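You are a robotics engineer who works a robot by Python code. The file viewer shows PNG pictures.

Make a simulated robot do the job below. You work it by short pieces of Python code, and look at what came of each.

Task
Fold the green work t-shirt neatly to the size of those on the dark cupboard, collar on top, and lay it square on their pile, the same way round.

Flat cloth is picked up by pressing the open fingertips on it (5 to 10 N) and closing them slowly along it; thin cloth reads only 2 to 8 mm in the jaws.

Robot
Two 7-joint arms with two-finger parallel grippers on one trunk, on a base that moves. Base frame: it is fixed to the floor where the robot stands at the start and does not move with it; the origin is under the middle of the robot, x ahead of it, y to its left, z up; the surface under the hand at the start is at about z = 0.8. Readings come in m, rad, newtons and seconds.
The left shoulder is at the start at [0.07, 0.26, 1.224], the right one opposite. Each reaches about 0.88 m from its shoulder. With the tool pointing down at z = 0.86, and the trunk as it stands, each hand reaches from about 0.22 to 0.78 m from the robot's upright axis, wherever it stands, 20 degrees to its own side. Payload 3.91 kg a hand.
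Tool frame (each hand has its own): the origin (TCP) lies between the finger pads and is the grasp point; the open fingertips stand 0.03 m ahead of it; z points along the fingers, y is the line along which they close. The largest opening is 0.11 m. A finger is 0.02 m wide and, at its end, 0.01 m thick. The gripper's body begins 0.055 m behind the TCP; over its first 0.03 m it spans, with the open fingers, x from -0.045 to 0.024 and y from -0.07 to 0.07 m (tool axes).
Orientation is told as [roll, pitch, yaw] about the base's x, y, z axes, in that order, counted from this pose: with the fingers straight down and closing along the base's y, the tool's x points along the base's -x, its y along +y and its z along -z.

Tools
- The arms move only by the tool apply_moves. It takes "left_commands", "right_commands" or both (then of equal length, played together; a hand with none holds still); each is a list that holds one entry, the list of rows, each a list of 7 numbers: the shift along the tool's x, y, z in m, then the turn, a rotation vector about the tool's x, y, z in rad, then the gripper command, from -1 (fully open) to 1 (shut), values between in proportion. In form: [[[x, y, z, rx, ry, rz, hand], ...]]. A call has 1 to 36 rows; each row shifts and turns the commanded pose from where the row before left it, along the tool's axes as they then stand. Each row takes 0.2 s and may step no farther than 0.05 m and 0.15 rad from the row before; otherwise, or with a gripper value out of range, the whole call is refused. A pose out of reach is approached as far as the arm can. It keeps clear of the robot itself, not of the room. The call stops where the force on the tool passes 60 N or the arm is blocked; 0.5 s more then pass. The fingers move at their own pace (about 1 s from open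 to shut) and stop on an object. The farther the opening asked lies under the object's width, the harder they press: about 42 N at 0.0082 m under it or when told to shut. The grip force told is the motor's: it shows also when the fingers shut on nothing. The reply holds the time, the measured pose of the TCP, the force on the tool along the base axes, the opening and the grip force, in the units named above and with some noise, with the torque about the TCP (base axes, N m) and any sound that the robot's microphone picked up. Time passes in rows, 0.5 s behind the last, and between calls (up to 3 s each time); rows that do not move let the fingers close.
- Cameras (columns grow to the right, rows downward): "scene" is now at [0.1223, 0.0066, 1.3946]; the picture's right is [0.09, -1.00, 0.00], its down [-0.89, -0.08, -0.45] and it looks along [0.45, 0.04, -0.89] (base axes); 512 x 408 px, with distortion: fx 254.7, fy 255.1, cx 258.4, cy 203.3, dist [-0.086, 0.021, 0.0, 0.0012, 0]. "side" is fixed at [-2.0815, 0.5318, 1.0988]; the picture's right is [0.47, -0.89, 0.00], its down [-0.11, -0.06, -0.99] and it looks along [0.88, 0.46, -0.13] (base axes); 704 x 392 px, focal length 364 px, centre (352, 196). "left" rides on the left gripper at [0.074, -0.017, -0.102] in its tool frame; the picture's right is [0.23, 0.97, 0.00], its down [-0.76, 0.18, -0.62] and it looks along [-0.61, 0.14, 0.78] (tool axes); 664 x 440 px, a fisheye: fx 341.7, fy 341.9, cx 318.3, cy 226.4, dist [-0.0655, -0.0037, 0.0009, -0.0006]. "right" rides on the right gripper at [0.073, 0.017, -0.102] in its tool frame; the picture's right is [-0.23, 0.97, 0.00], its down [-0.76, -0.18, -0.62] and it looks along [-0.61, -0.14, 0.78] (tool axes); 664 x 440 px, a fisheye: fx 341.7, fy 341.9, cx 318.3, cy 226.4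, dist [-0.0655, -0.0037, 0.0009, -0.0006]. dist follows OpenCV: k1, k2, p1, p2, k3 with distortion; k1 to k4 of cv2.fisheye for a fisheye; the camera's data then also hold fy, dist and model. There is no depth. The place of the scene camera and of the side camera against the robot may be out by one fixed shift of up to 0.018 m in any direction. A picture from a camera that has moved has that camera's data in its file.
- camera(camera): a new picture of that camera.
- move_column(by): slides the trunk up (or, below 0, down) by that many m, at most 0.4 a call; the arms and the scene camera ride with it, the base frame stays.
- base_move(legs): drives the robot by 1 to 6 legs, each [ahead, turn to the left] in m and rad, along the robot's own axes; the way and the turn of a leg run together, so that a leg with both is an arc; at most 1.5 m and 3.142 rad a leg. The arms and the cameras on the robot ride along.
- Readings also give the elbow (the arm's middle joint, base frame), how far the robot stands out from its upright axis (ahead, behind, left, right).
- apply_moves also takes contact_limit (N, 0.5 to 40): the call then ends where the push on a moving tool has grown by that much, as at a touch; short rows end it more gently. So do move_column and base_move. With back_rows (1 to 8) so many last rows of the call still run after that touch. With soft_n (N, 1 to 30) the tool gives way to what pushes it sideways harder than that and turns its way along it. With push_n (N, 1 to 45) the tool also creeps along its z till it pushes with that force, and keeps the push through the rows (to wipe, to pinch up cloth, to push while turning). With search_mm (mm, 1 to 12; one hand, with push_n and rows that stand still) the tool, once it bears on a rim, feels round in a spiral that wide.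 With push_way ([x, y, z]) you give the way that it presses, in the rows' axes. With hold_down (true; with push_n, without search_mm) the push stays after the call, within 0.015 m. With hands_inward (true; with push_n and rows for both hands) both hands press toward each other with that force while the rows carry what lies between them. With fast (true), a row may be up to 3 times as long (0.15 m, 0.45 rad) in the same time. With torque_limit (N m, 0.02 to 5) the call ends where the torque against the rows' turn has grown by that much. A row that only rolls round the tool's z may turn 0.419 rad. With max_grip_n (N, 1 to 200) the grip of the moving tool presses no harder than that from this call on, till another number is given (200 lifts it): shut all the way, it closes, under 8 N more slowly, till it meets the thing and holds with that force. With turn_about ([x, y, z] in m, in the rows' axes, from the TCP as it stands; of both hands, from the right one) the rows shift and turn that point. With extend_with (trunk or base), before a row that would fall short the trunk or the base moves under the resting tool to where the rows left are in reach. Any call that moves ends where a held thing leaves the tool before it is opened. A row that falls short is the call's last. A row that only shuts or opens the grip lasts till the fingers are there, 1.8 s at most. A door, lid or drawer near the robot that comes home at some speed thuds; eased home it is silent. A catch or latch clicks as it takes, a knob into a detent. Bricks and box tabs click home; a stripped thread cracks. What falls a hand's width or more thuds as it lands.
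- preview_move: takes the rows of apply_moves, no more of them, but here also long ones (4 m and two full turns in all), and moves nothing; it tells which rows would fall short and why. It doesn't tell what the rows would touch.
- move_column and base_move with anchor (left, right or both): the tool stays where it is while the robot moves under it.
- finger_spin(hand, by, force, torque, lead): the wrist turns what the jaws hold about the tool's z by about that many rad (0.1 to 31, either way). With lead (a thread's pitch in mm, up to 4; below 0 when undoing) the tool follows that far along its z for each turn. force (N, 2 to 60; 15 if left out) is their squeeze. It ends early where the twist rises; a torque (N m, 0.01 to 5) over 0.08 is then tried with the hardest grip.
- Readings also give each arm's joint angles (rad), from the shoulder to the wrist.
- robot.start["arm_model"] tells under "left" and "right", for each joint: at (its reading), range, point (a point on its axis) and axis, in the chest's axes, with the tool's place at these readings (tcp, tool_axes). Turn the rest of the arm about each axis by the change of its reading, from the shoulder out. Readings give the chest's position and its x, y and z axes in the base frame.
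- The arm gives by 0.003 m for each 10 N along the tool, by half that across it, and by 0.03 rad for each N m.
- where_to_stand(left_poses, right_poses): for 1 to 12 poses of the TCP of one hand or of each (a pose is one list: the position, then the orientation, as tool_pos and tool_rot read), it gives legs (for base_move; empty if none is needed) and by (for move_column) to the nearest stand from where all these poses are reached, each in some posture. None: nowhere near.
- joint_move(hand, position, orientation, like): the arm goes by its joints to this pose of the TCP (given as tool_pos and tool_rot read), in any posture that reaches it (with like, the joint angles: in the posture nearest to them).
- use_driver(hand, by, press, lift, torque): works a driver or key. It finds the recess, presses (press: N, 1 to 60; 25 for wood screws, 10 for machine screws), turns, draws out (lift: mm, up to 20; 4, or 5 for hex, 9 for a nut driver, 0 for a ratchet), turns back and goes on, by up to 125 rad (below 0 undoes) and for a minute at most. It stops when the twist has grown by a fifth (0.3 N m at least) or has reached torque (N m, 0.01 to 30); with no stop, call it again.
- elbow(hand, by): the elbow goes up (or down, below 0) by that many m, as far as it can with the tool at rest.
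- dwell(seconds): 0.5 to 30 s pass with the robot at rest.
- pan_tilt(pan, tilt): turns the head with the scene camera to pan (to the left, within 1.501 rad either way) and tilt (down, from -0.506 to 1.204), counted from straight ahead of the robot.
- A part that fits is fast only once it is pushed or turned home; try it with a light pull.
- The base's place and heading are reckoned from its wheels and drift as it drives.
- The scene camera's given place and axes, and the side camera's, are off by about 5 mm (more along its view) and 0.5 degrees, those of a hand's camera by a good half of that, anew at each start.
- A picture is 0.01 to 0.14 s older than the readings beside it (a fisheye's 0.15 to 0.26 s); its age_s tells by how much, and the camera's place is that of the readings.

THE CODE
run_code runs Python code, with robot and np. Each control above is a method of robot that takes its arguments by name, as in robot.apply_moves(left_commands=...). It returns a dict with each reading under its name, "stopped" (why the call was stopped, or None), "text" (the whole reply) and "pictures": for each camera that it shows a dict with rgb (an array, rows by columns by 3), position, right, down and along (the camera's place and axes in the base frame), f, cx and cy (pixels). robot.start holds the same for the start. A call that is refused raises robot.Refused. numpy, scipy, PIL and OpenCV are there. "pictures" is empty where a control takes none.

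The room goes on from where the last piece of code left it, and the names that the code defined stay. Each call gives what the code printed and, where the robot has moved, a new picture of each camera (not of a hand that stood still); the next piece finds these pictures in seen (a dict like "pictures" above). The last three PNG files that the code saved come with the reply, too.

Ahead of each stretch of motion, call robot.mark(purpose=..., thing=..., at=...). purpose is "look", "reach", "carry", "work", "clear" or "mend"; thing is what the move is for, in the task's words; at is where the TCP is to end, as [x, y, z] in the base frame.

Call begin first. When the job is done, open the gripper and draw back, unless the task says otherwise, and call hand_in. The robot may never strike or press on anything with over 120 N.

Request:
begin()

```text
The code runs in /workdir/runs/start0.
time_s: 0.0
left_tool_pos: [0.4863, 0.3223, 1.0865]
left_tool_rot: [0.0, 0.002, 0.002]
left_wrist_force: [0.0, 0.0, 0.0]
left_torque: [0.0, 0.0, 0.0]
left_gripper_width: 0.1099
left_finger_force: 0.0
left_joint angles: [2.213, 0.73, -2.115, 1.953, -1.314, 0.4, 2.716]
left_elbow: [0.32, 0.493, 1.391]
right_tool_pos: [0.3063, -0.0815, 1.0735]
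right_tool_rot: [0.0, -0.002, 0.002]
right_wrist_force: [0.0, 0.0, 0.0]
right_torque: [0.0, 0.0, 0.0]
right_gripper_width: 0.1099
right_finger_force: 0.0
right_joint angles: [2.539, 0.0, -2.185, 2.454, -0.503, 0.274, -2.428]
right_elbow: [0.299, -0.235, 1.526]
trunk travel left (down, up): [-0.734, 0.206]
robot x, y, heading: [-0.0037, 0.0009, 0.005]
stands out: [0.54, 0.28, 0.57, 0.33]
chest position: [0.0002, 0.0001, 1.2237]
chest axes: [[1.0, 0.0, -0.0002], [0.0, 1.0, -0.0001], [0.0002, 0.0001, 1.0]]
head pan, tilt: [0.089, 1.107]
at 0 s; pictures: scene, right, left, side
```

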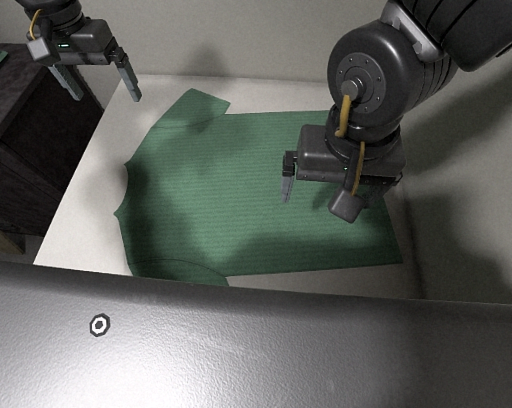

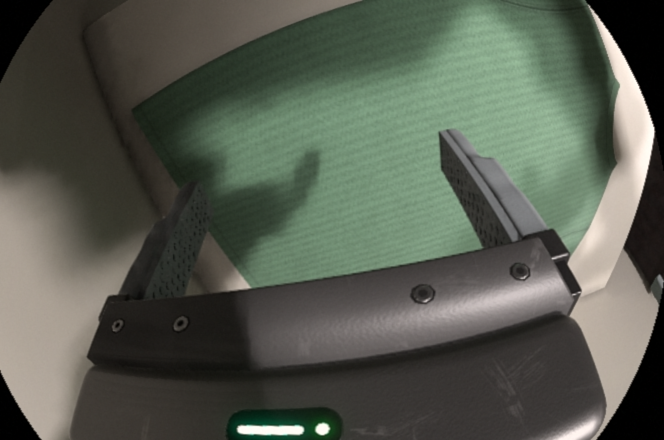

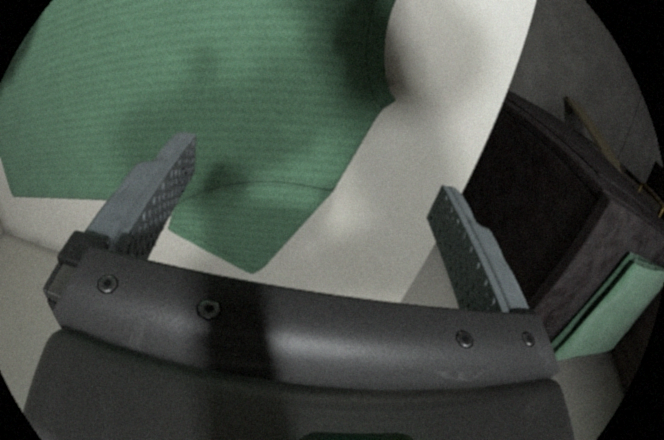

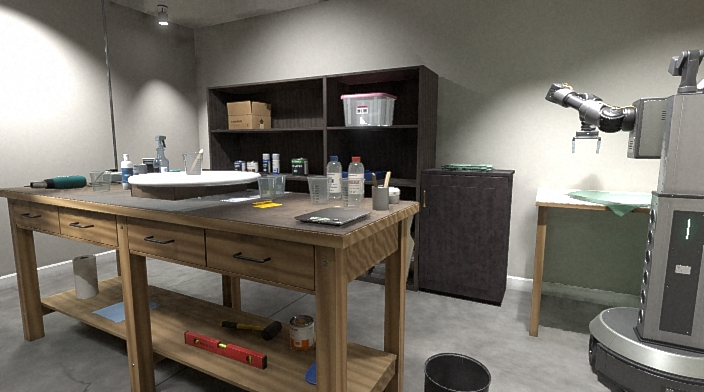

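```python
import cv2, os
from PIL import Image
print(os.getcwd())
s=robot.start
for k,v in s.items():
    if k not in('pictures','text'): print(k,v)
for c,p in s['pictures'].items():
    print(c,{k:v for k,v in p.items() if k!='rgb'},p['rgb'].shape)
def save(im,name,scale=2,crop=None):
    a=im
    if crop: a=a[crop[1]:crop[3],crop[0]:crop[2]]
    a=cv2.resize(a,None,fx=scale,fy=scale,interpolation=cv2.INTER_CUBIC)
    Image.fromarray(a).save(name)
save(s['pictures']['scene']['rgb'],'a.png',2.5)
save(s['pictures']['side']['rgb'],'b.png',4,(400,120,704,392))
```

```text
/workdir/runs/start0
stopped None
time_s 0.0
left_tool_pos [0.4863, 0.3223, 1.0865]
left_tool_rot [0.0, 0.002, 0.002]
left_wrist_force [0.0, 0.0, 0.0]
left_torque [0.0, 0.0, 0.0]
left_gripper_width 0.1099
left_finger_force 0.0
left_joint angles [2.213, 0.73, -2.115, 1.953, -1.314, 0.4, 2.716]
left_elbow [0.32, 0.493, 1.391]
right_tool_pos [0.3063, -0.0815, 1.0735]
right_tool_rot [0.0, -0.002, 0.002]
right_wrist_force [0.0, 0.0, 0.0]
right_torque [0.0, 0.0, 0.0]
right_gripper_width 0.1099
right_finger_force 0.0
right_joint angles [2.539, 0.0, -2.185, 2.454, -0.503, 0.274, -2.428]
right_elbow [0.299, -0.235, 1.526]
trunk travel left (down, up) [-0.734, 0.206]
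robot x, y, heading [-0.0037, 0.0009, 0.005]
stands out [0.54, 0.28, 0.57, 0.33]
chest position [0.0002, 0.0001, 1.2237]
chest axes [[1.0, 0.0, -0.0002], [0.0, 1.0, -0.0001], [0.0002, 0.0001, 1.0]]
head pan, tilt [0.089, 1.107]
arm_model {'left': {'at': [2.21378, 0.7299, -2.11604, 1.95233, -1.31476, 0.39951, 2.71626], 'range': [[-1.15192, 2.96706], [-0.40143, 2.56563], [-2.56563, 2.56563], [0.03491, 2.51327], [-1.46608, 1.46608], [-2.00713, 2.00713], [-3.00197, 3.00197]], 'point': [[0.0698, 0.1877, 0.0001], [0.0698, 0.26, 0.0001], [0.1375, 0.3357, 0.0509], [0.3193, 0.4925, 0.167], [0.459, 0.3095, 0.1246], [0.4863, 0.322, 0.0531], [0.4862, 0.322, -0.0019]], 'axis': [[0.0, -1.0, -0.0001], [-0.5997, -0.0001, 0.8003], [-0.5964, -0.6667, -0.447], [0.2359, 0.3867, -0.8915], [-0.8392, -0.3815, -0.3875], [-0.4142, 0.9102, 0.001], [0.0019, -0.0003, 1.0]], 'slides': [False, False, False, False, False, False, False], 'tcp': [0.4859, 0.3221, -0.1369], 'tool_axes': [[-1.0, -0.0016, 0.0019], [-0.0016, 1.0, 0.0003], [-0.0019, 0.0003, -1.0]]}, 'right': {'at': [2.54033, 0.0007, -2.18568, 2.45463, -0.50265, 0.27384, -2.42793], 'range': [[-1.15192, 2.96706], [-0.40143, 2.56563], [-2.56563, 2.56563], [0.03491, 2.51327], [-1.46608, 1.46608], [-2.00713, 2.00713], [-3.00197, 3.00197]], 'point': [[0.0698, -0.1879, 0.0001], [0.0698, -0.2603, 0.0001], [0.134, -0.2604, 0.0937], [0.2986, -0.2352, 0.302], [0.2897, -0.0953, 0.1145], [0.3056, -0.0816, 0.0399], [0.3057, -0.0816, -0.0151]], 'axis': [[0.0, -1.0, -0.0001], [0.8247, 0.0001, -0.5656], [0.5656, -0.0007, 0.8247], [-0.6734, 0.5768, 0.4624], [0.7267, 0.6311, 0.2711], [-0.6554, 0.7553, -0.0015], [0.0016, -0.0006, -1.0]], 'slides': [False, False, False, False, False, False, False], 'tcp': [0.3059, -0.0817, -0.1501], 'tool_axes': [[-1.0, -0.0011,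 -0.0016], [-0.0011, 1.0, -0.0006], [0.0016, -0.0006, -1.0]]}}
scene {'position': array([0.1223, 0.0066, 1.3946]), 'right': array([ 8.94e-02, -9.96e-01,  1.00e-04]), 'down': array([-0.8904, -0.0799, -0.448 ]), 'along': array([ 0.4463,  0.04  , -0.894 ]), 'f': 254.7, 'cx': 258.4, 'cy': 203.3, 'fy': 255.1, 'dist': array([-0.086 ,  0.021 ,  0.    ,  0.0012,  0.    ]), 'model': 'radial', 'age_s': 0.035} (408, 512, 3)
right {'position': array([ 0.2322, -0.0641,  1.1758]), 'right': array([ 2.255e-01,  9.743e-01, -2.000e-04]), 'down': array([ 0.7605, -0.1759,  0.6251]), 'along': array([ 0.6089, -0.1411, -0.7806]), 'f': 341.7, 'cx': 318.3, 'cy': 226.4, 'fy': 341.9, 'dist': array([-0.0655, -0.0037,  0.0009, -0.0006]), 'model': 'fisheye', 'age_s': 0.236} (440, 664, 3)
left {'position': array([0.4125, 0.3069, 1.1883]), 'right': array([-2.294e-01,  9.734e-01,  1.000e-04]), 'down': array([0.7619, 0.1795, 0.6223]), 'along': array([ 0.6057,  0.1428, -0.7828]), 'f': 341.7, 'cx': 318.3, 'cy': 226.4, 'fy': 341.9, 'dist': array([-0.0655, -0.0037,  0.0009, -0.0006]), 'model': 'fisheye', 'age_s': 0.21} (440, 664, 3)
side {'position': array([-2.0815,  0.5318,  1.0988]), 'right': array([ 0.465 , -0.8853,  0.    ]), 'down': array([-0.1141, -0.0599, -0.9917]), 'along': array([ 0.8779,  0.4611, -0.1289]), 'f': 364.2, 'cx': 352.0, 'cy': 196.0, 'age_s': 0.039} (392, 704, 3)
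at 0 s; pictures: a.png, b.png
```

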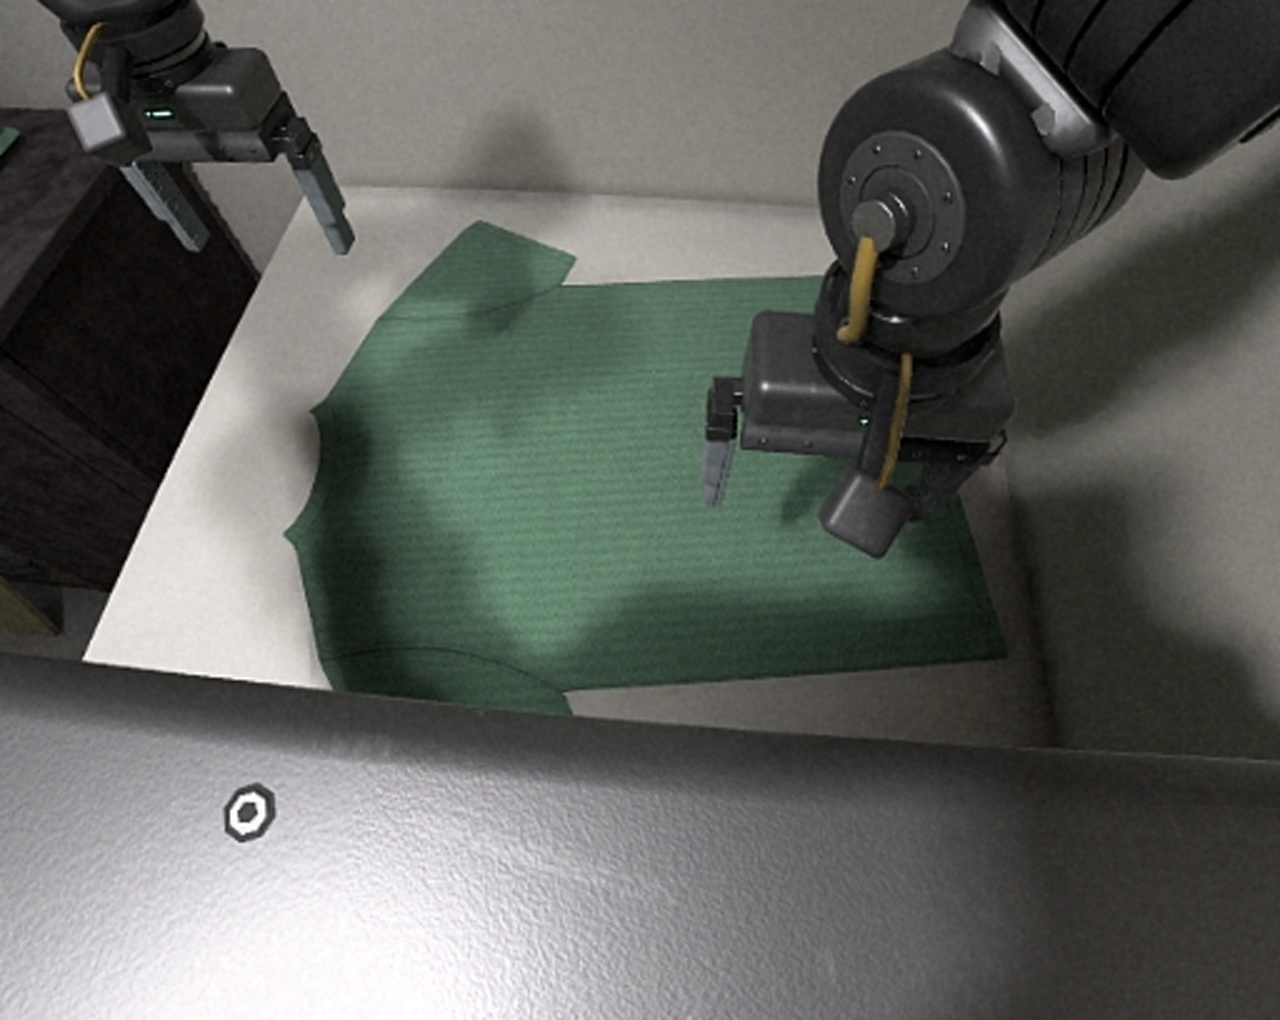

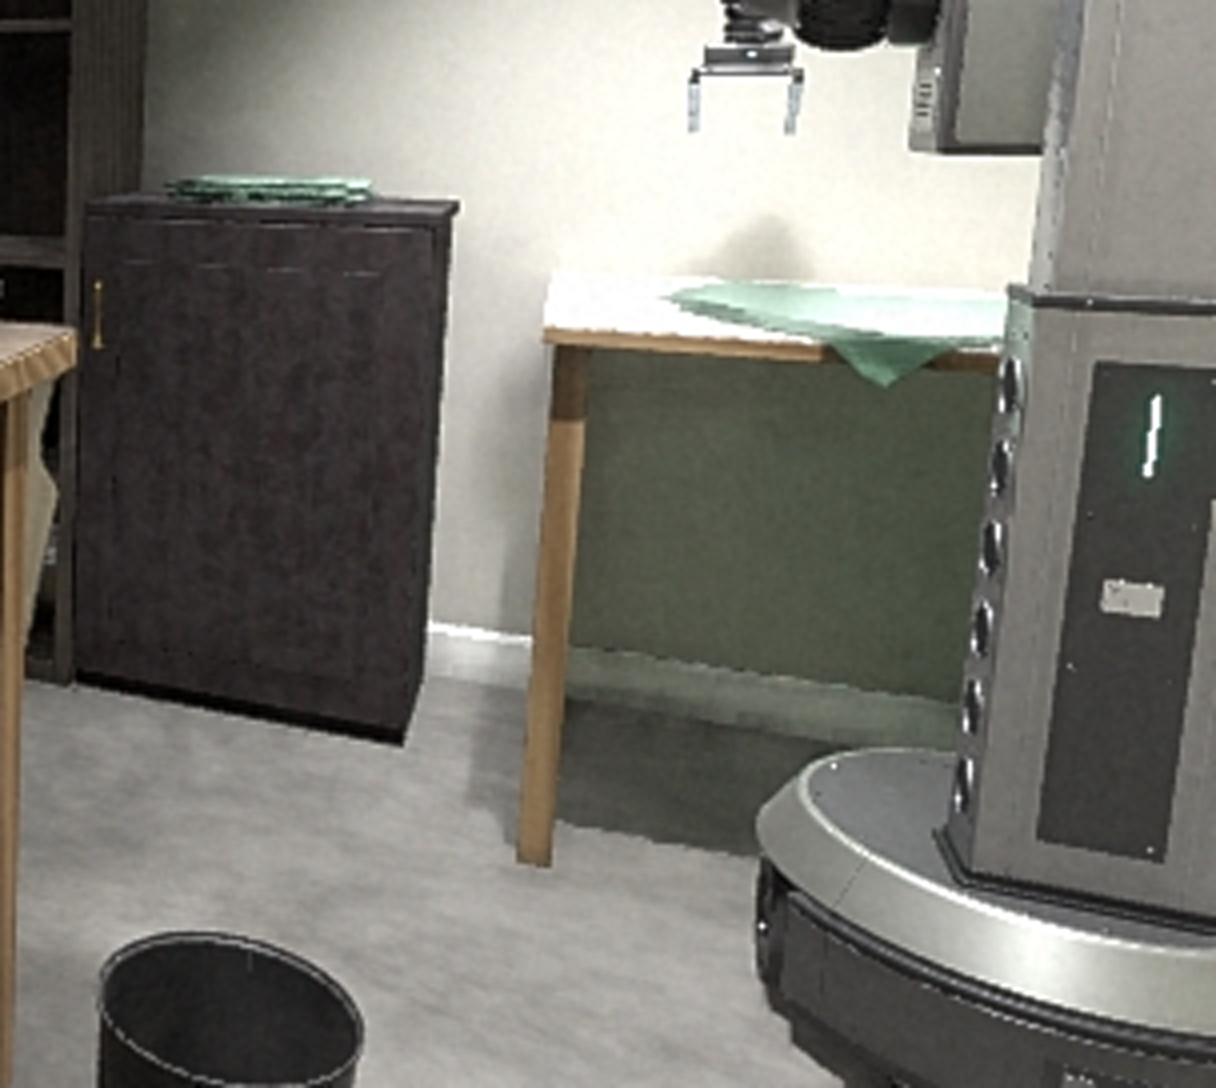

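```python
from scipy.spatial.transform import Rotation as Rot
def camK(p): return np.array([[p['f'],0,p['cx']],[0,p.get('fy',p['f']),p['cy']],[0,0,1.]])
def camR(p): return np.array([p['right'],p['down'],p['along']],float)
def rays(p,uv):
    uv=np.array(uv,float).reshape(-1,1,2); K=camK(p)
    if p.get('model')=='fisheye': n=cv2.fisheye.undistortPoints(uv,K,np.array(p['dist'],float))
    elif 'dist' in p: n=cv2.undistortPointsIter(uv,K,np.array(p['dist'],float),None,None,(3,100,1e-9))
    else: n=cv2.undistortPoints(uv,K,None)
    n=n.reshape(-1,2); d=np.c_[n,np.ones(len(n))]@camR(p)
    return d/np.linalg.norm(d,axis=1)[:,None]
def onz(p,uv,z):
    d=rays(p,uv); o=np.array(p['position']); return o+d*((z-o[2])/d[:,2])[:,None]
def proj(p,X):
    X=np.array(X,float).reshape(-1,3); c=(X-np.array(p['position']))@camR(p).T
    if p.get('model')=='fisheye':
        r=np.hypot(c[:,0],c[:,1]); th=np.arctan2(r,c[:,2]); k=p['dist']
        td=th*(1+k[0]*th**2+k[1]*th**4+k[2]*th**6+k[3]*th**8); s_=td/np.maximum(r,1e-9)
        x=c[:,0]*s_; y=c[:,1]*s_
    else:
        zc=np.where(c[:,2]>1e-3,c[:,2],np.nan)
        x=c[:,0]/zc; y=c[:,1]/zc
        if 'dist' in p:
            k=p['dist']; r2=x*x+y*y; m=1+k[0]*r2+k[1]*r2**2+k[4]*r2**3
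            x,y=x*m+2*k[2]*x*y+k[3]*(r2+2*x*x), y*m+k[2]*(r2+2*y*y)+2*k[3]*x*y
    return np.c_[p['f']*x+p['cx'],p.get('fy',p['f'])*y+p['cy']]
def tri(obs):
    A=np.zeros((3,3));b=np.zeros(3)
    for p,uv in obs:
        d=rays(p,[uv])[0]; M=np.eye(3)-np.outer(d,d); A+=M; b+=M@np.array(p['position'])
    X=np.linalg.solve(A,b); return X,[np.round(proj(p,X)[0]-uv,1) for p,uv in obs]
def ortho(p,z,xr,yr,res=0.001,grid=0.05,name=None,gain=1):
    # picture up = +x, picture left = +y
    xs=np.arange(xr[1],xr[0],-res); ys=np.arange(yr[1],yr[0],-res)
    Y,X=np.meshgrid(ys,xs); P=np.c_[X.ravel(),Y.ravel(),np.full(X.size,z)]
    uv=np.nan_to_num(proj(p,P),nan=-10).astype(np.float32).reshape(X.shape+(2,))
    im=cv2.remap(p['rgb'],uv[...,0],uv[...,1],cv2.INTER_CUBIC)
    if gain!=1: im=np.clip(255*(im/255.)**(1/gain),0,255).astype(np.uint8)
    if grid:
        ov=im.copy()
        for x in np.arange(np.ceil(xr[0]/grid)*grid,xr[1],grid):
            r=int(round((xr[1]-x)/res)); cv2.line(ov,(0,r),(im.shape[1],r),(255,255,0),1)
        for y in np.arange(np.ceil(yr[0]/grid)*grid,yr[1],grid):
            c=int(round((yr[1]-y)/res)); cv2.line(ov,(c,0),(c,im.shape[0]),(255,255,0),1)
        im=cv2.addWeighted(ov,0.25,im,0.75,0)
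        for x in np.arange(np.ceil(xr[0]/grid)*grid,xr[1],grid):
            r=int(round((xr[1]-x)/res)); cv2.putText(im,'%.2f'%x,(2,r-2),0,0.4,(255,60,60),1)
        for y in np.arange(np.ceil(yr[0]/grid)*grid,yr[1],grid):
            c=int(round((yr[1]-y)/res)); cv2.putText(im,'%.2f'%y,(c+2,12),0,0.4,(255,60,60),1)
    if name: Image.fromarray(im).save(name)
    return im
P0=s['pictures']
np.set_printoptions(precision=4,suppress=True,linewidth=160)
ortho(P0['scene'],0.8,(0.05,0.9),(-0.6,0.6),name='a.png')
robot.mark(purpose='look',thing='the pile on the dark cupboard',at=[0.4863,0.3223,1.0865])
r=robot.pan_tilt(pan=1.15,tilt=0.6)
print(r['text'])
P1=robot.camera(camera='scene')['pictures']['scene']
save(P1['rgb'],'b.png',2.5)
```

```text
time_s: 1.7
left_tool_pos: [0.4863, 0.3223, 1.0865]
left_tool_rot: [0.0, 0.002, 0.002]
left_wrist_force: [0.0, 0.0, 0.0]
left_torque: [0.0, 0.01, 0.0]
left_gripper_width: 0.1099
left_finger_force: 0.0
left_joint angles: [2.213, 0.73, -2.115, 1.953, -1.314, 0.4, 2.716]
left_elbow: [0.32, 0.493, 1.391]
right_tool_pos: [0.3063, -0.0815, 1.0735]
right_tool_rot: [0.0, -0.002, 0.002]
right_wrist_force: [0.1, 0.2, 0.0]
right_torque: [-0.03, 0.02, 0.0]
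right_gripper_width: 0.1099
right_finger_force: 0.1
right_joint angles: [2.539, 0.0, -2.185, 2.454, -0.503, 0.274, -2.428]
right_elbow: [0.299, -0.235, 1.526]
trunk travel left (down, up): [-0.734, 0.206]
robot x, y, heading: [-0.0037, 0.0009, 0.005]
stands out: [0.54, 0.28, 0.57, 0.33]
chest position: [0.0002, 0.0001, 1.2237]
chest axes: [[1.0, 0.0, -0.0002], [0.0, 1.0, -0.0001], [0.0002, 0.0001, 1.0]]
head pan, tilt: [1.148, 0.6]
at 2 s; pictures: scene, side, a.png, b.png
```

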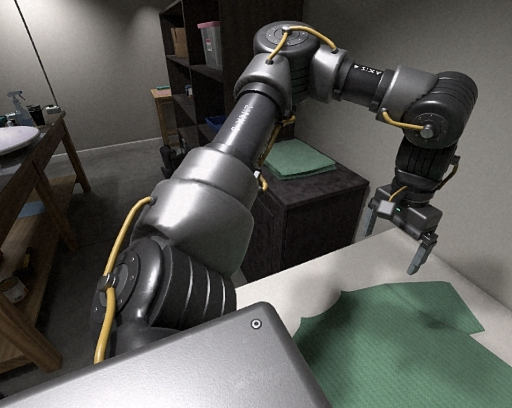

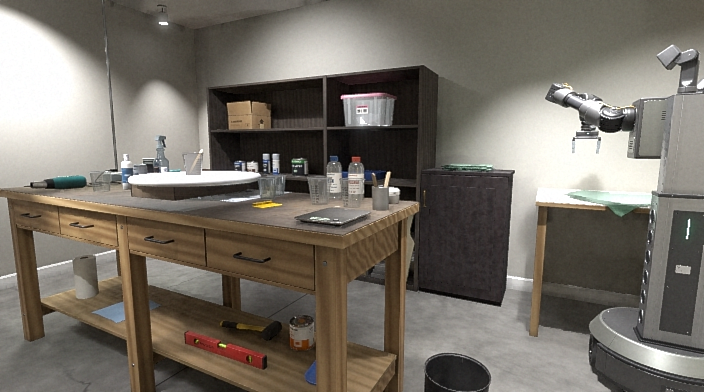

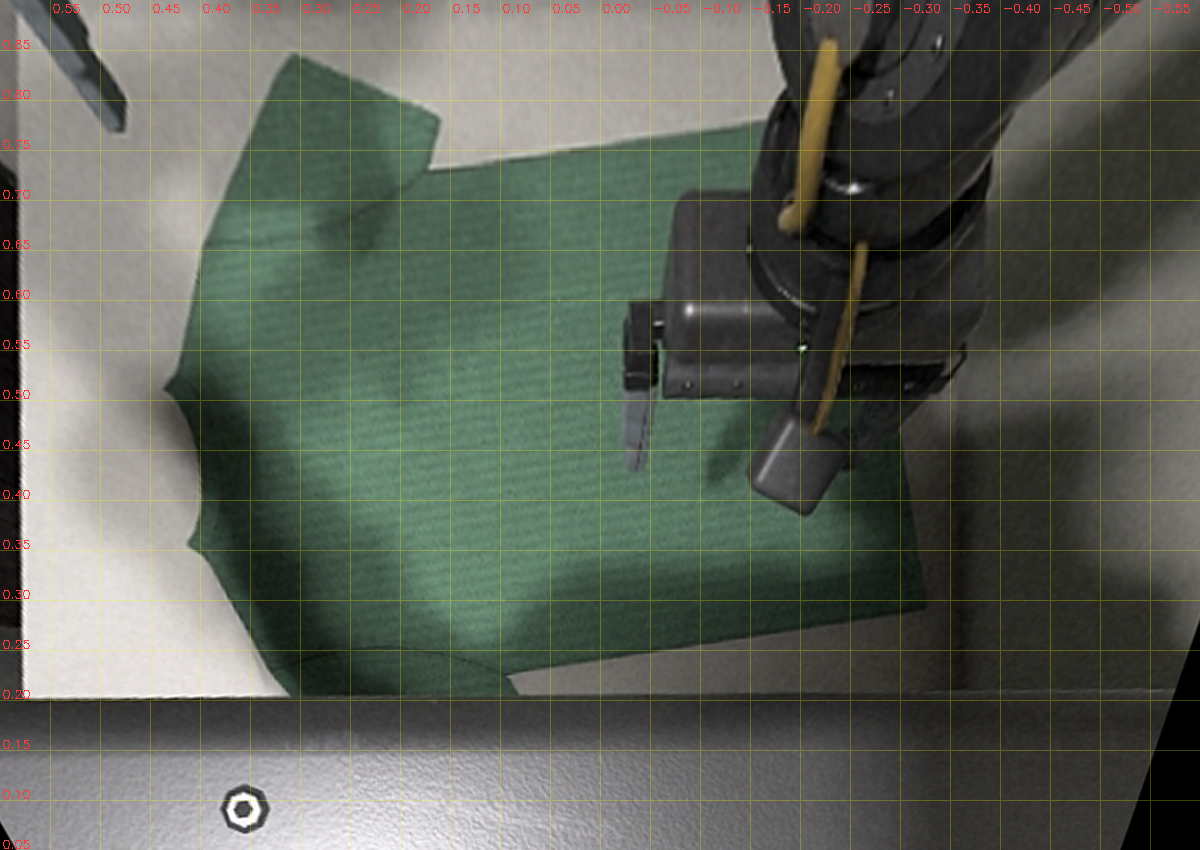

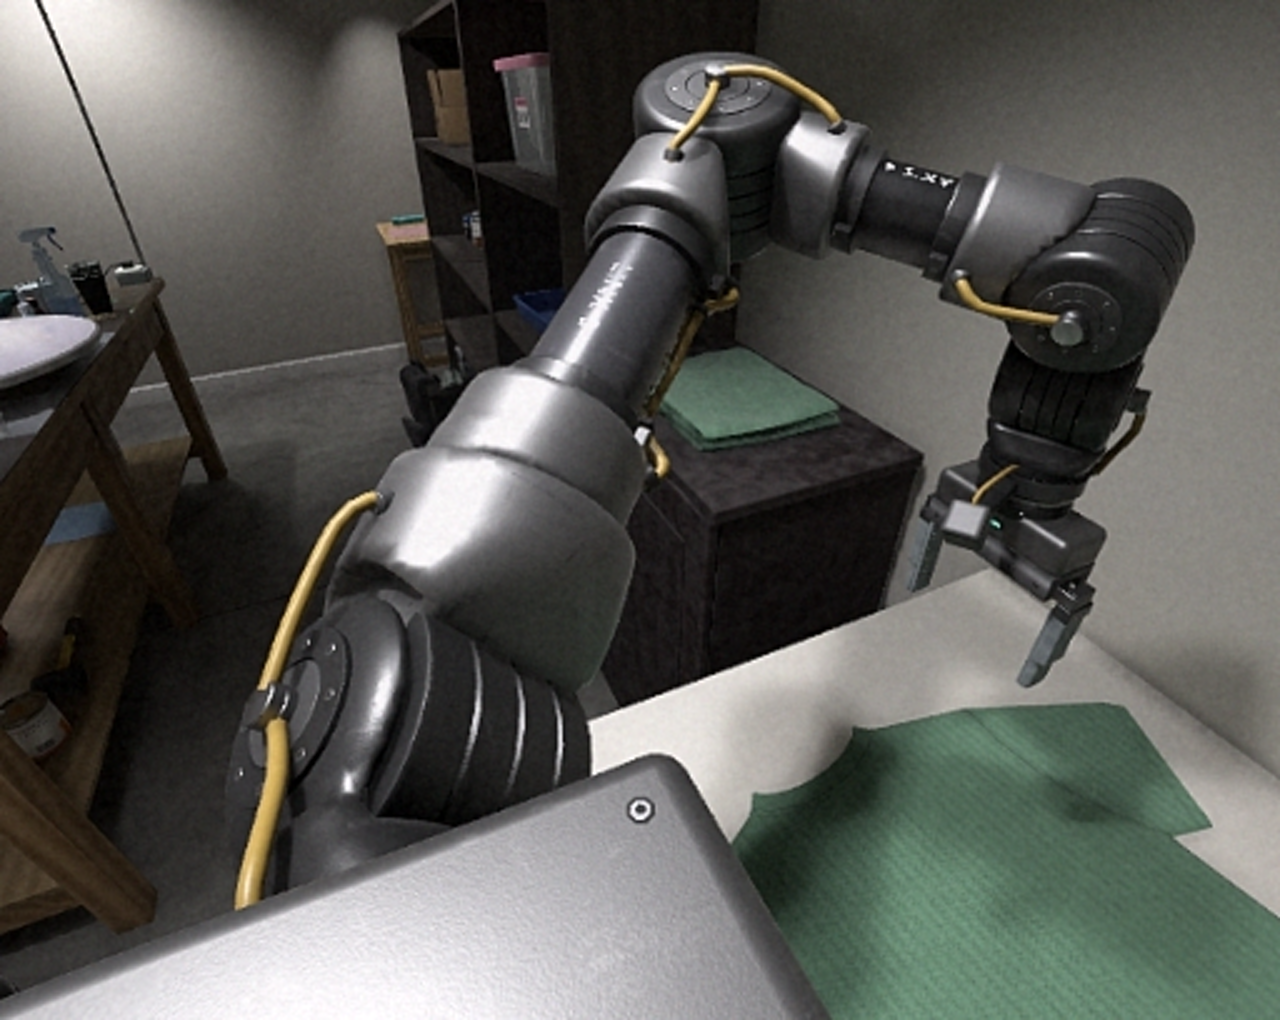

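```python
def avgpic(cam,n=6):
    ps=[robot.camera(camera=cam)['pictures'][cam] for i in range(n)]
    p=dict(ps[-1]); p['rgb']=np.mean([q['rgb'].astype(float) for q in ps],0).round().astype(np.uint8); return p
def gam(im,g): return np.clip(255*(im/255.)**(1/g),0,255).astype(np.uint8)
P1=avgpic('scene',8); S1=avgpic('side',8); L1=avgpic('left',8)
print({k:v for k,v in P1.items() if k!='rgb'})
save(gam(P1['rgb'],1.5),'a.png',10,(250,120,380,220))
save(gam(S1['rgb'],1.3),'b.png',10,(410,150,550,215))
save(gam(L1['rgb'],1.5),'c.png',5,(480,150,664,380))
```

```text
{'position': array([0.0937, 0.0971, 1.4407]), 'right': array([ 0.9122, -0.4097, -0.0001]), 'down': array([-0.2317, -0.5157, -0.8249]), 'along': array([ 0.3379,  0.7525, -0.5653]), 'f': 254.7, 'cx': 258.4, 'cy': 203.3, 'fy': 255.1, 'dist': array([-0.086 ,  0.021 ,  0.    ,  0.0012,  0.    ]), 'model': 'radial', 'age_s': 0.047}
at 2 s; pictures: a.png, b.png, c.png
```

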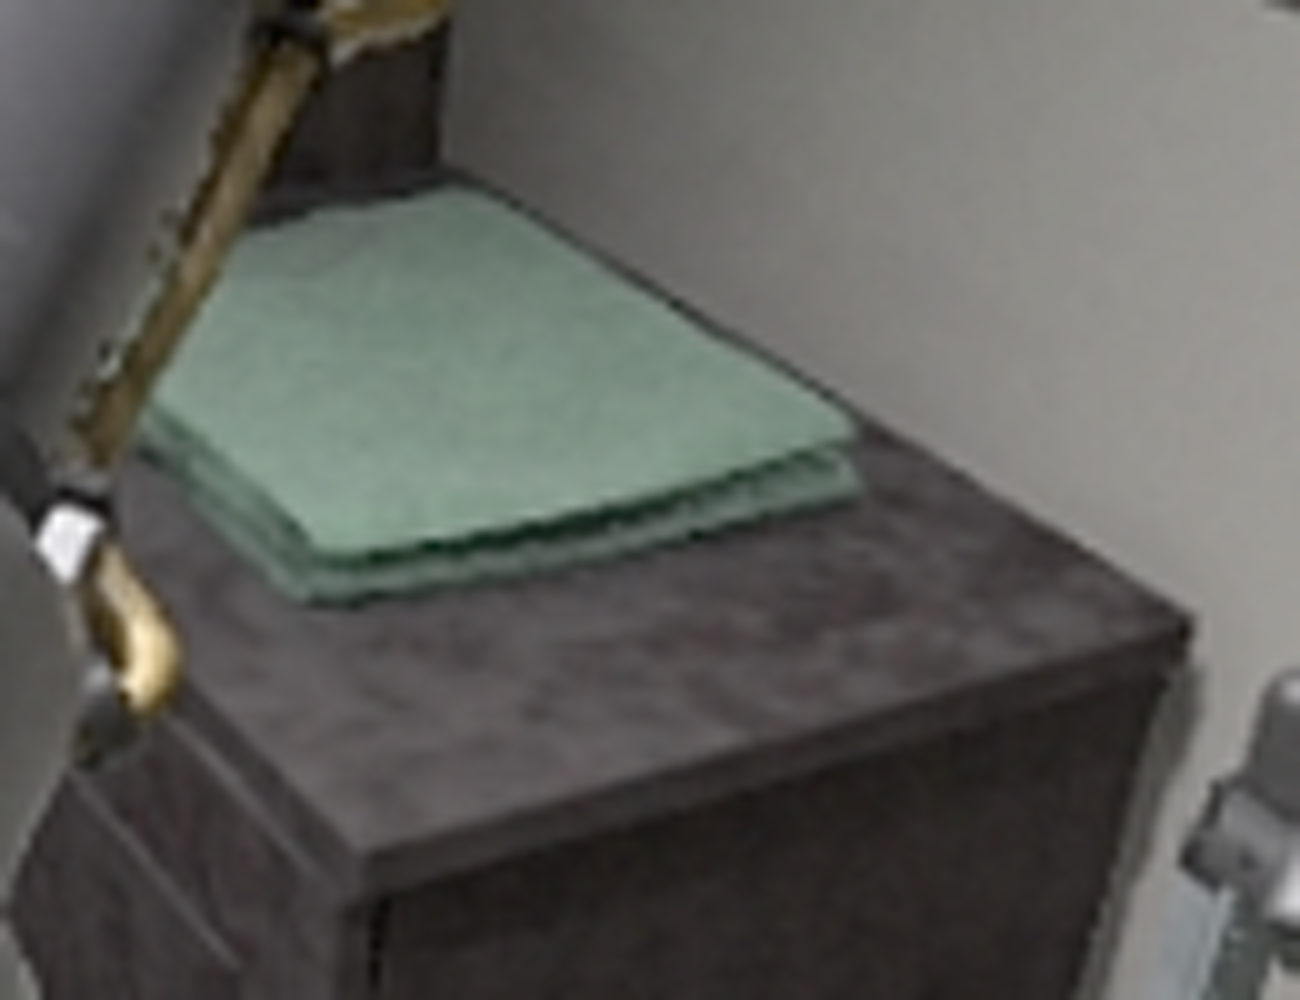

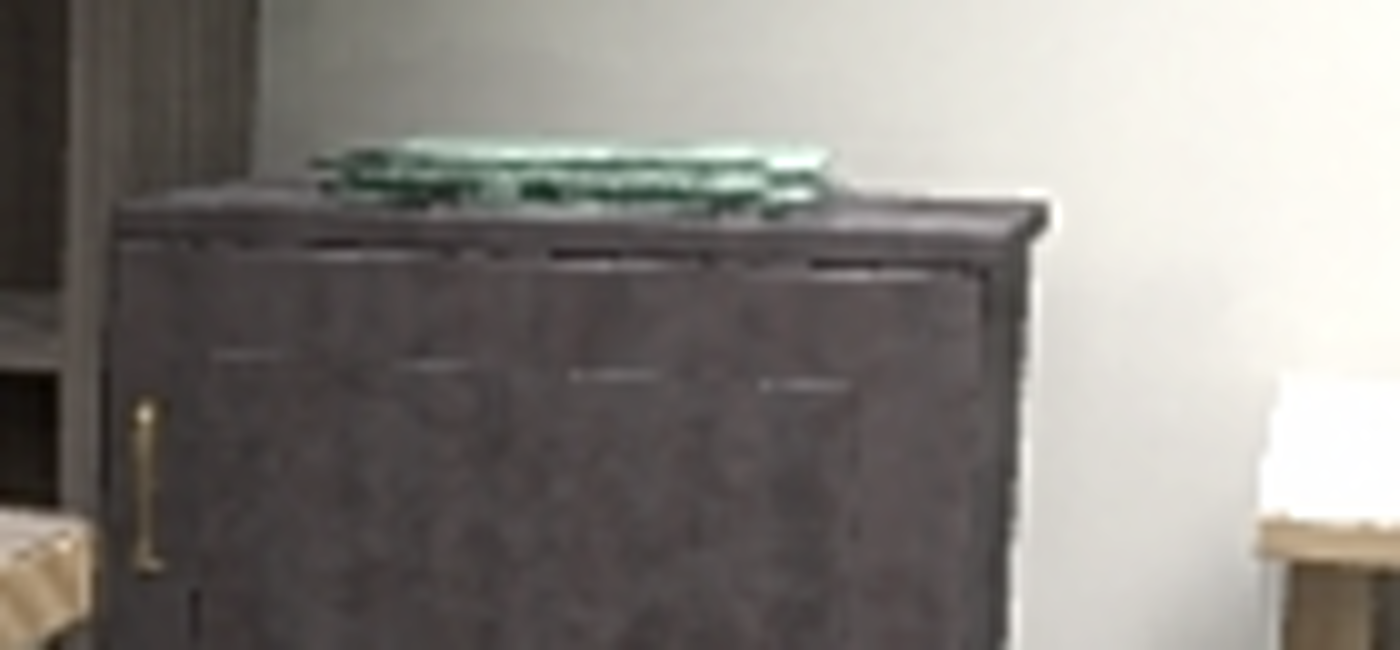

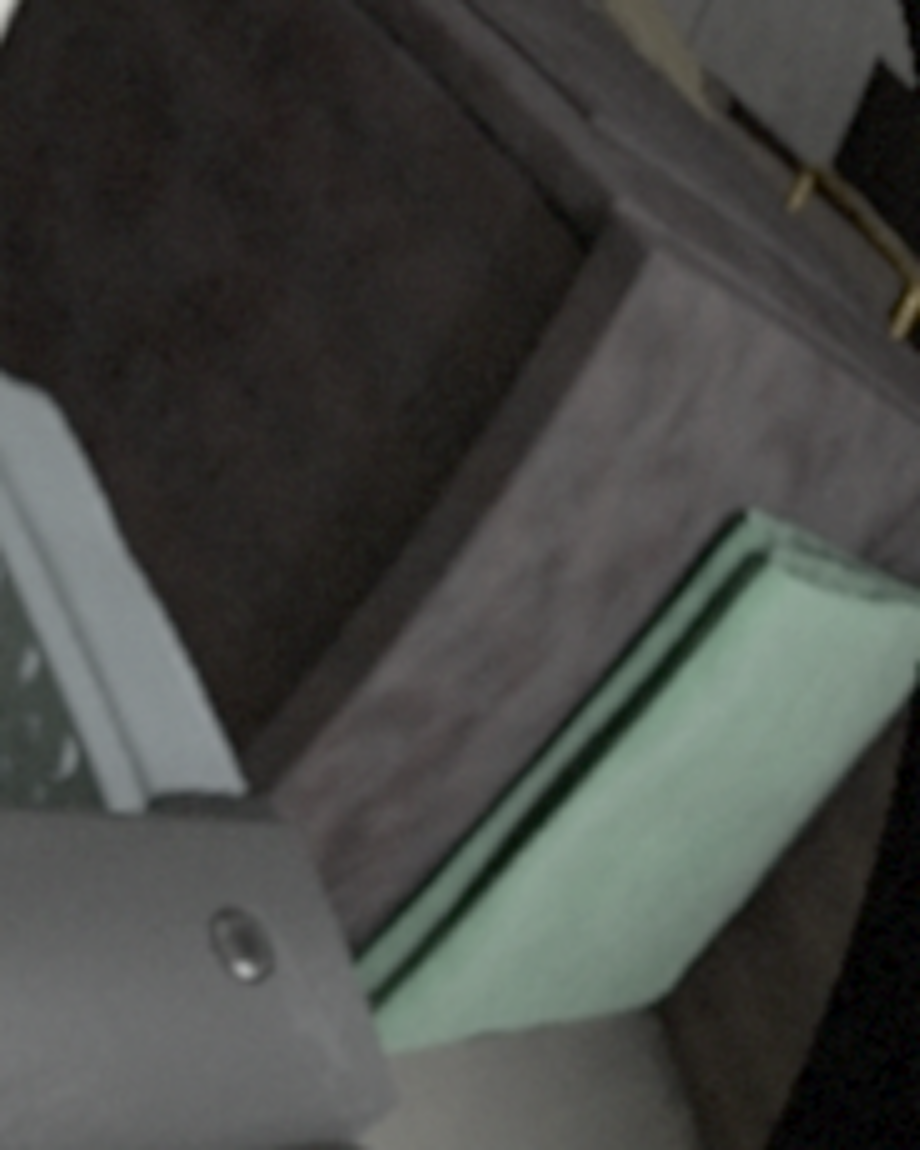

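```python
def z2(x,y,o,sc): return np.array([o[0]+(x+.5)/sc-.5,o[1]+(y+.5)/sc-.5])
A=lambda x,y:z2(x,y,(250,120),10); B=lambda x,y:z2(x,y,(410,150),10); C=lambda x,y:z2(x,y,(480,150),5)
print('cup front right',tri([(P1,A(362,857)),(S1,B(1020,218)),(L1,C(652,250))]))
print('cup back right',tri([(P1,A(1195,618)),(S1,B(1048,203))]))
print('pile near-front top',tri([(P1,A(320,555)),(S1,B(770,165)),(L1,C(772,560))]))
print('pile near-back top',tri([(P1,A(860,430)),(S1,B(828,150))]))
print('pile far-back top',tri([(P1,A(462,185)),(S1,B(405,140)),(L1,C(665,995))]))
print('collar pts',tri([(P0['scene'],(312/2.5,412/2.5)),(P1,(854/2.5,727/2.5)),(P0['left'],(395,101))]))
print('sleeve tip',tri([(P0['scene'],(480/2.5,221/2.5)),(P1,(1119/2.5,704/2.5)),(P0['left'],(256,273))]))
print('hem near',tri([(P0['scene'],(1006/2.5,656/2.5)),(P0['right'],(132,110))]))
print('table FL',onz(S1,[B(1258,520)],0.8), 'table BL',tri([(P1,(990/2.5,569/2.5)),(S1,B(1280,375))]))
ortho(P1,0.97,(0.35,1.0),(0.7,1.5),name='a.png',gain=1.5)
ortho(P0['right'],0.8,(0.05,0.95),(-0.6,0.6),name='b.png',gain=1.2)
ortho(L1,0.8,(0.05,0.95),(-0.6,0.6),name='c.png',gain=1.2)
```

```text
cup front right (array([0.4745, 0.7092, 0.9455]), [array([ 1. , -0.6]), array([0.6, 1.3]), array([5. , 1.9])])
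cup back right (array([0.8628, 0.7217, 0.9426]), [array([-0.1, -0.3]), array([0.1, 0.1])])
pile near-front top (array([0.5402, 0.8706, 0.9703]), [array([-0.1, -0.9]), array([0.7, 1.7]), array([2.8, 3.4])])
pile near-back top (array([0.7999, 0.867 , 0.9779]), [array([-0.3, -1.1]), array([0.4, 0.6])])
pile far-back top (array([0.794 , 1.1781, 0.9783]), [array([ 0.5, -0.1]), array([0.1, 0.7]), array([1.4, 0.9])])
collar pts (array([0.5008, 0.4176, 0.8173]), [array([ 0.9, -0.9]), array([-1. , -0.2]), array([ 0.1, -0.8])])
sleeve tip (array([0.8298, 0.2989, 0.809 ]), [array([-0.2,  0.4]), array([-0.7,  0.6]), array([-0.8,  2.4])])
hem near (array([ 0.284 , -0.3109,  0.8207]), [array([-1.1,  0.8]), array([-1.3,  2.2])])
table FL [[0.2221 0.5619 0.8   ]] table BL (array([0.8861, 0.5596, 0.8189]), [array([-0.4, -0.9]), array([0.4, 0.3])])
at 2 s; pictures: a.png, b.png, c.png
```

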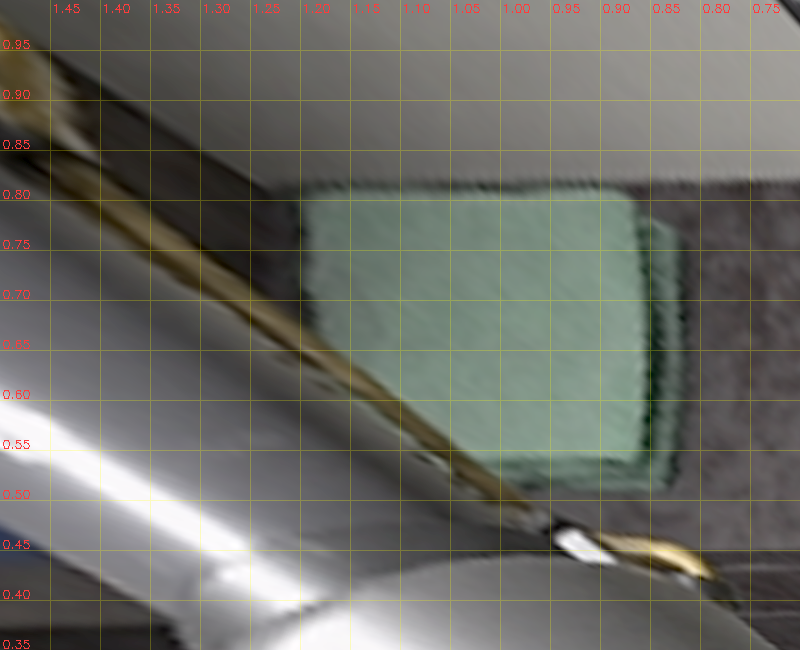

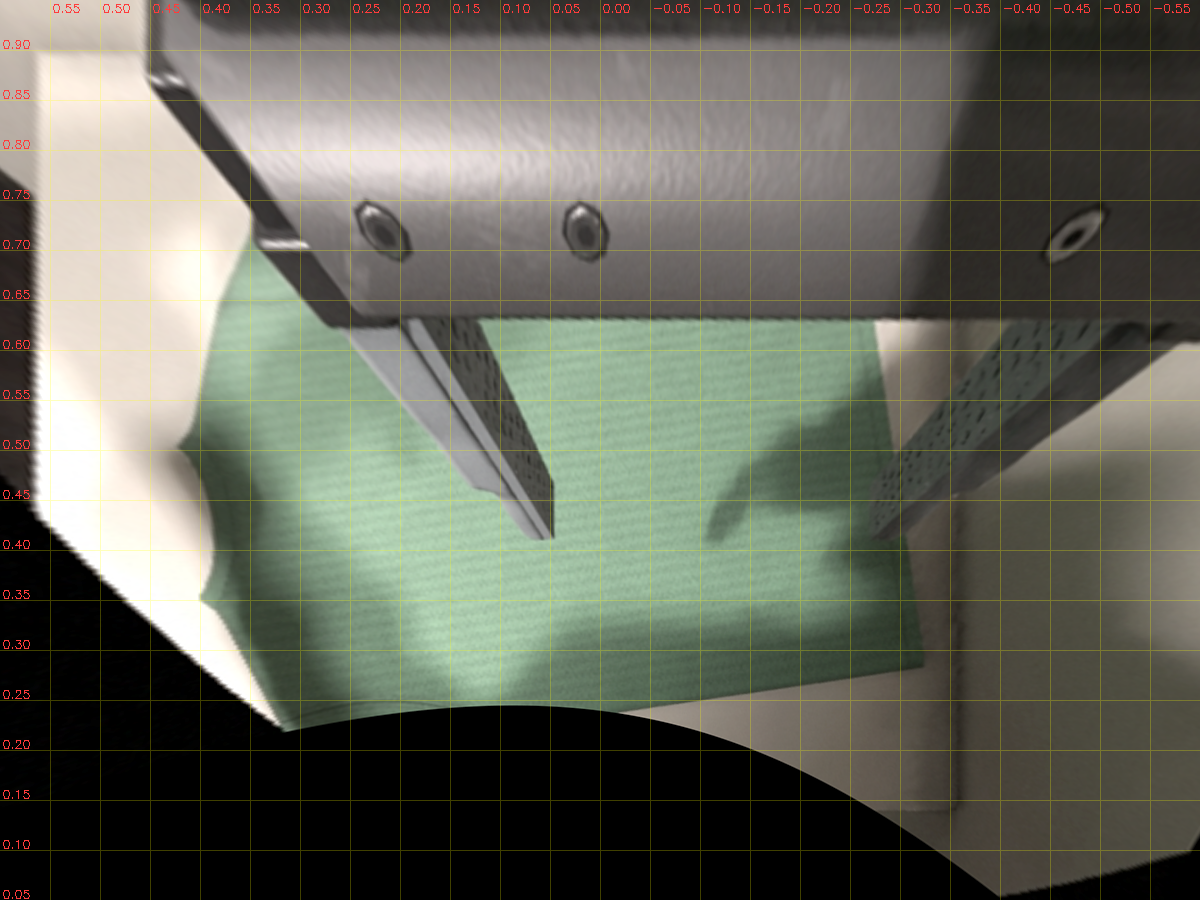

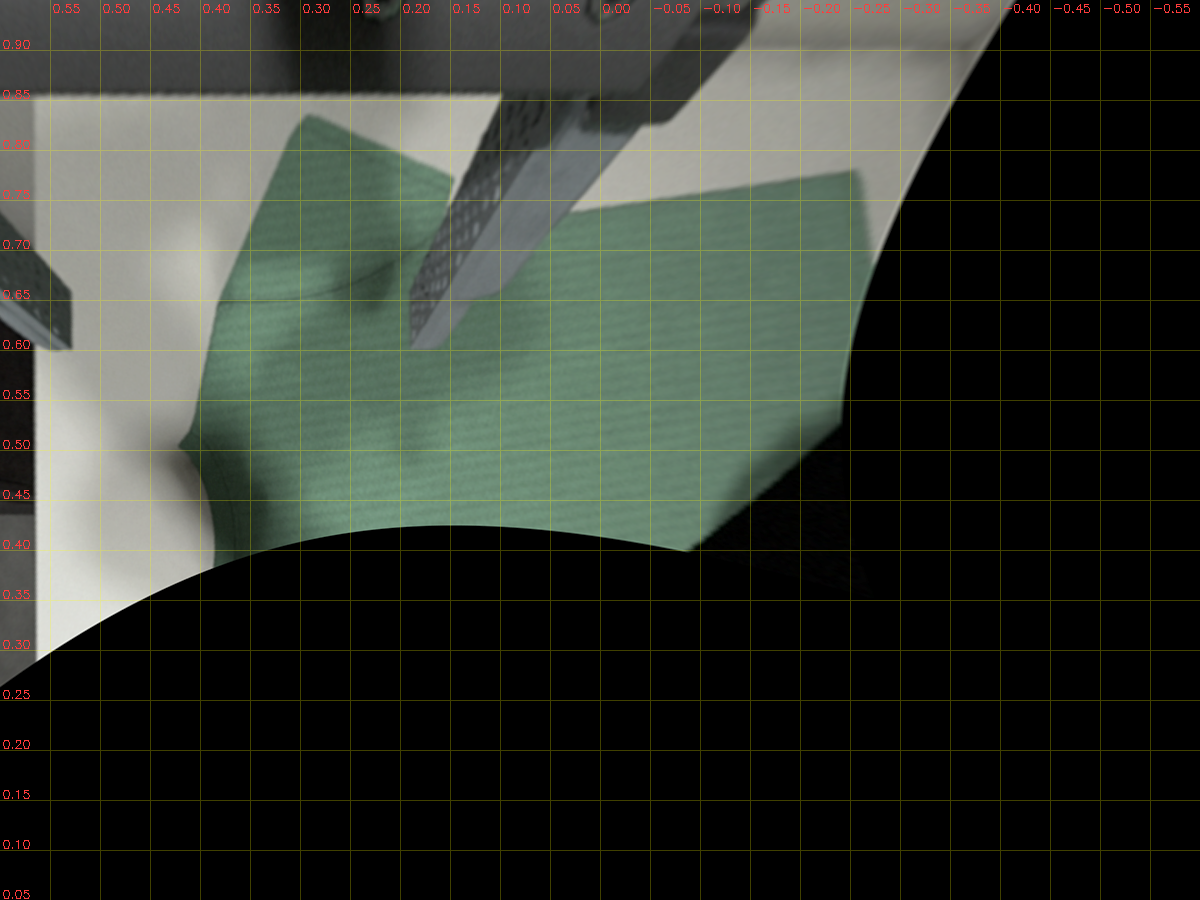

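```python
R1=avgpic('right',10); L1=avgpic('left',12); P1=avgpic('scene',16)
a=ortho(R1,0.8,(0.25,0.62),(0.22,0.48),res=0.0005,grid=0,gain=1.5)
b=ortho(L1,0.8,(0.25,0.62),(0.22,0.48),res=0.0005,grid=0,gain=1.8)
c=ortho(P1,0.813,(0.25,0.62),(0.22,0.48),res=0.0005,grid=0,gain=1.8)
Image.fromarray(np.hstack([a,b,c])).save('a.png')
im=ortho(P1,0.978,(0.48,0.88),(0.8,1.25),res=0.0005,grid=0)
im=np.clip((im.astype(float)-50)*2.2,0,255).astype(np.uint8); Image.fromarray(im).save('b.png')
S1=avgpic('side',12)
save(S1['rgb'],'c.png',10,(530,180,670,230))
```

```text
at 2 s; pictures: a.png, b.png, c.png
```

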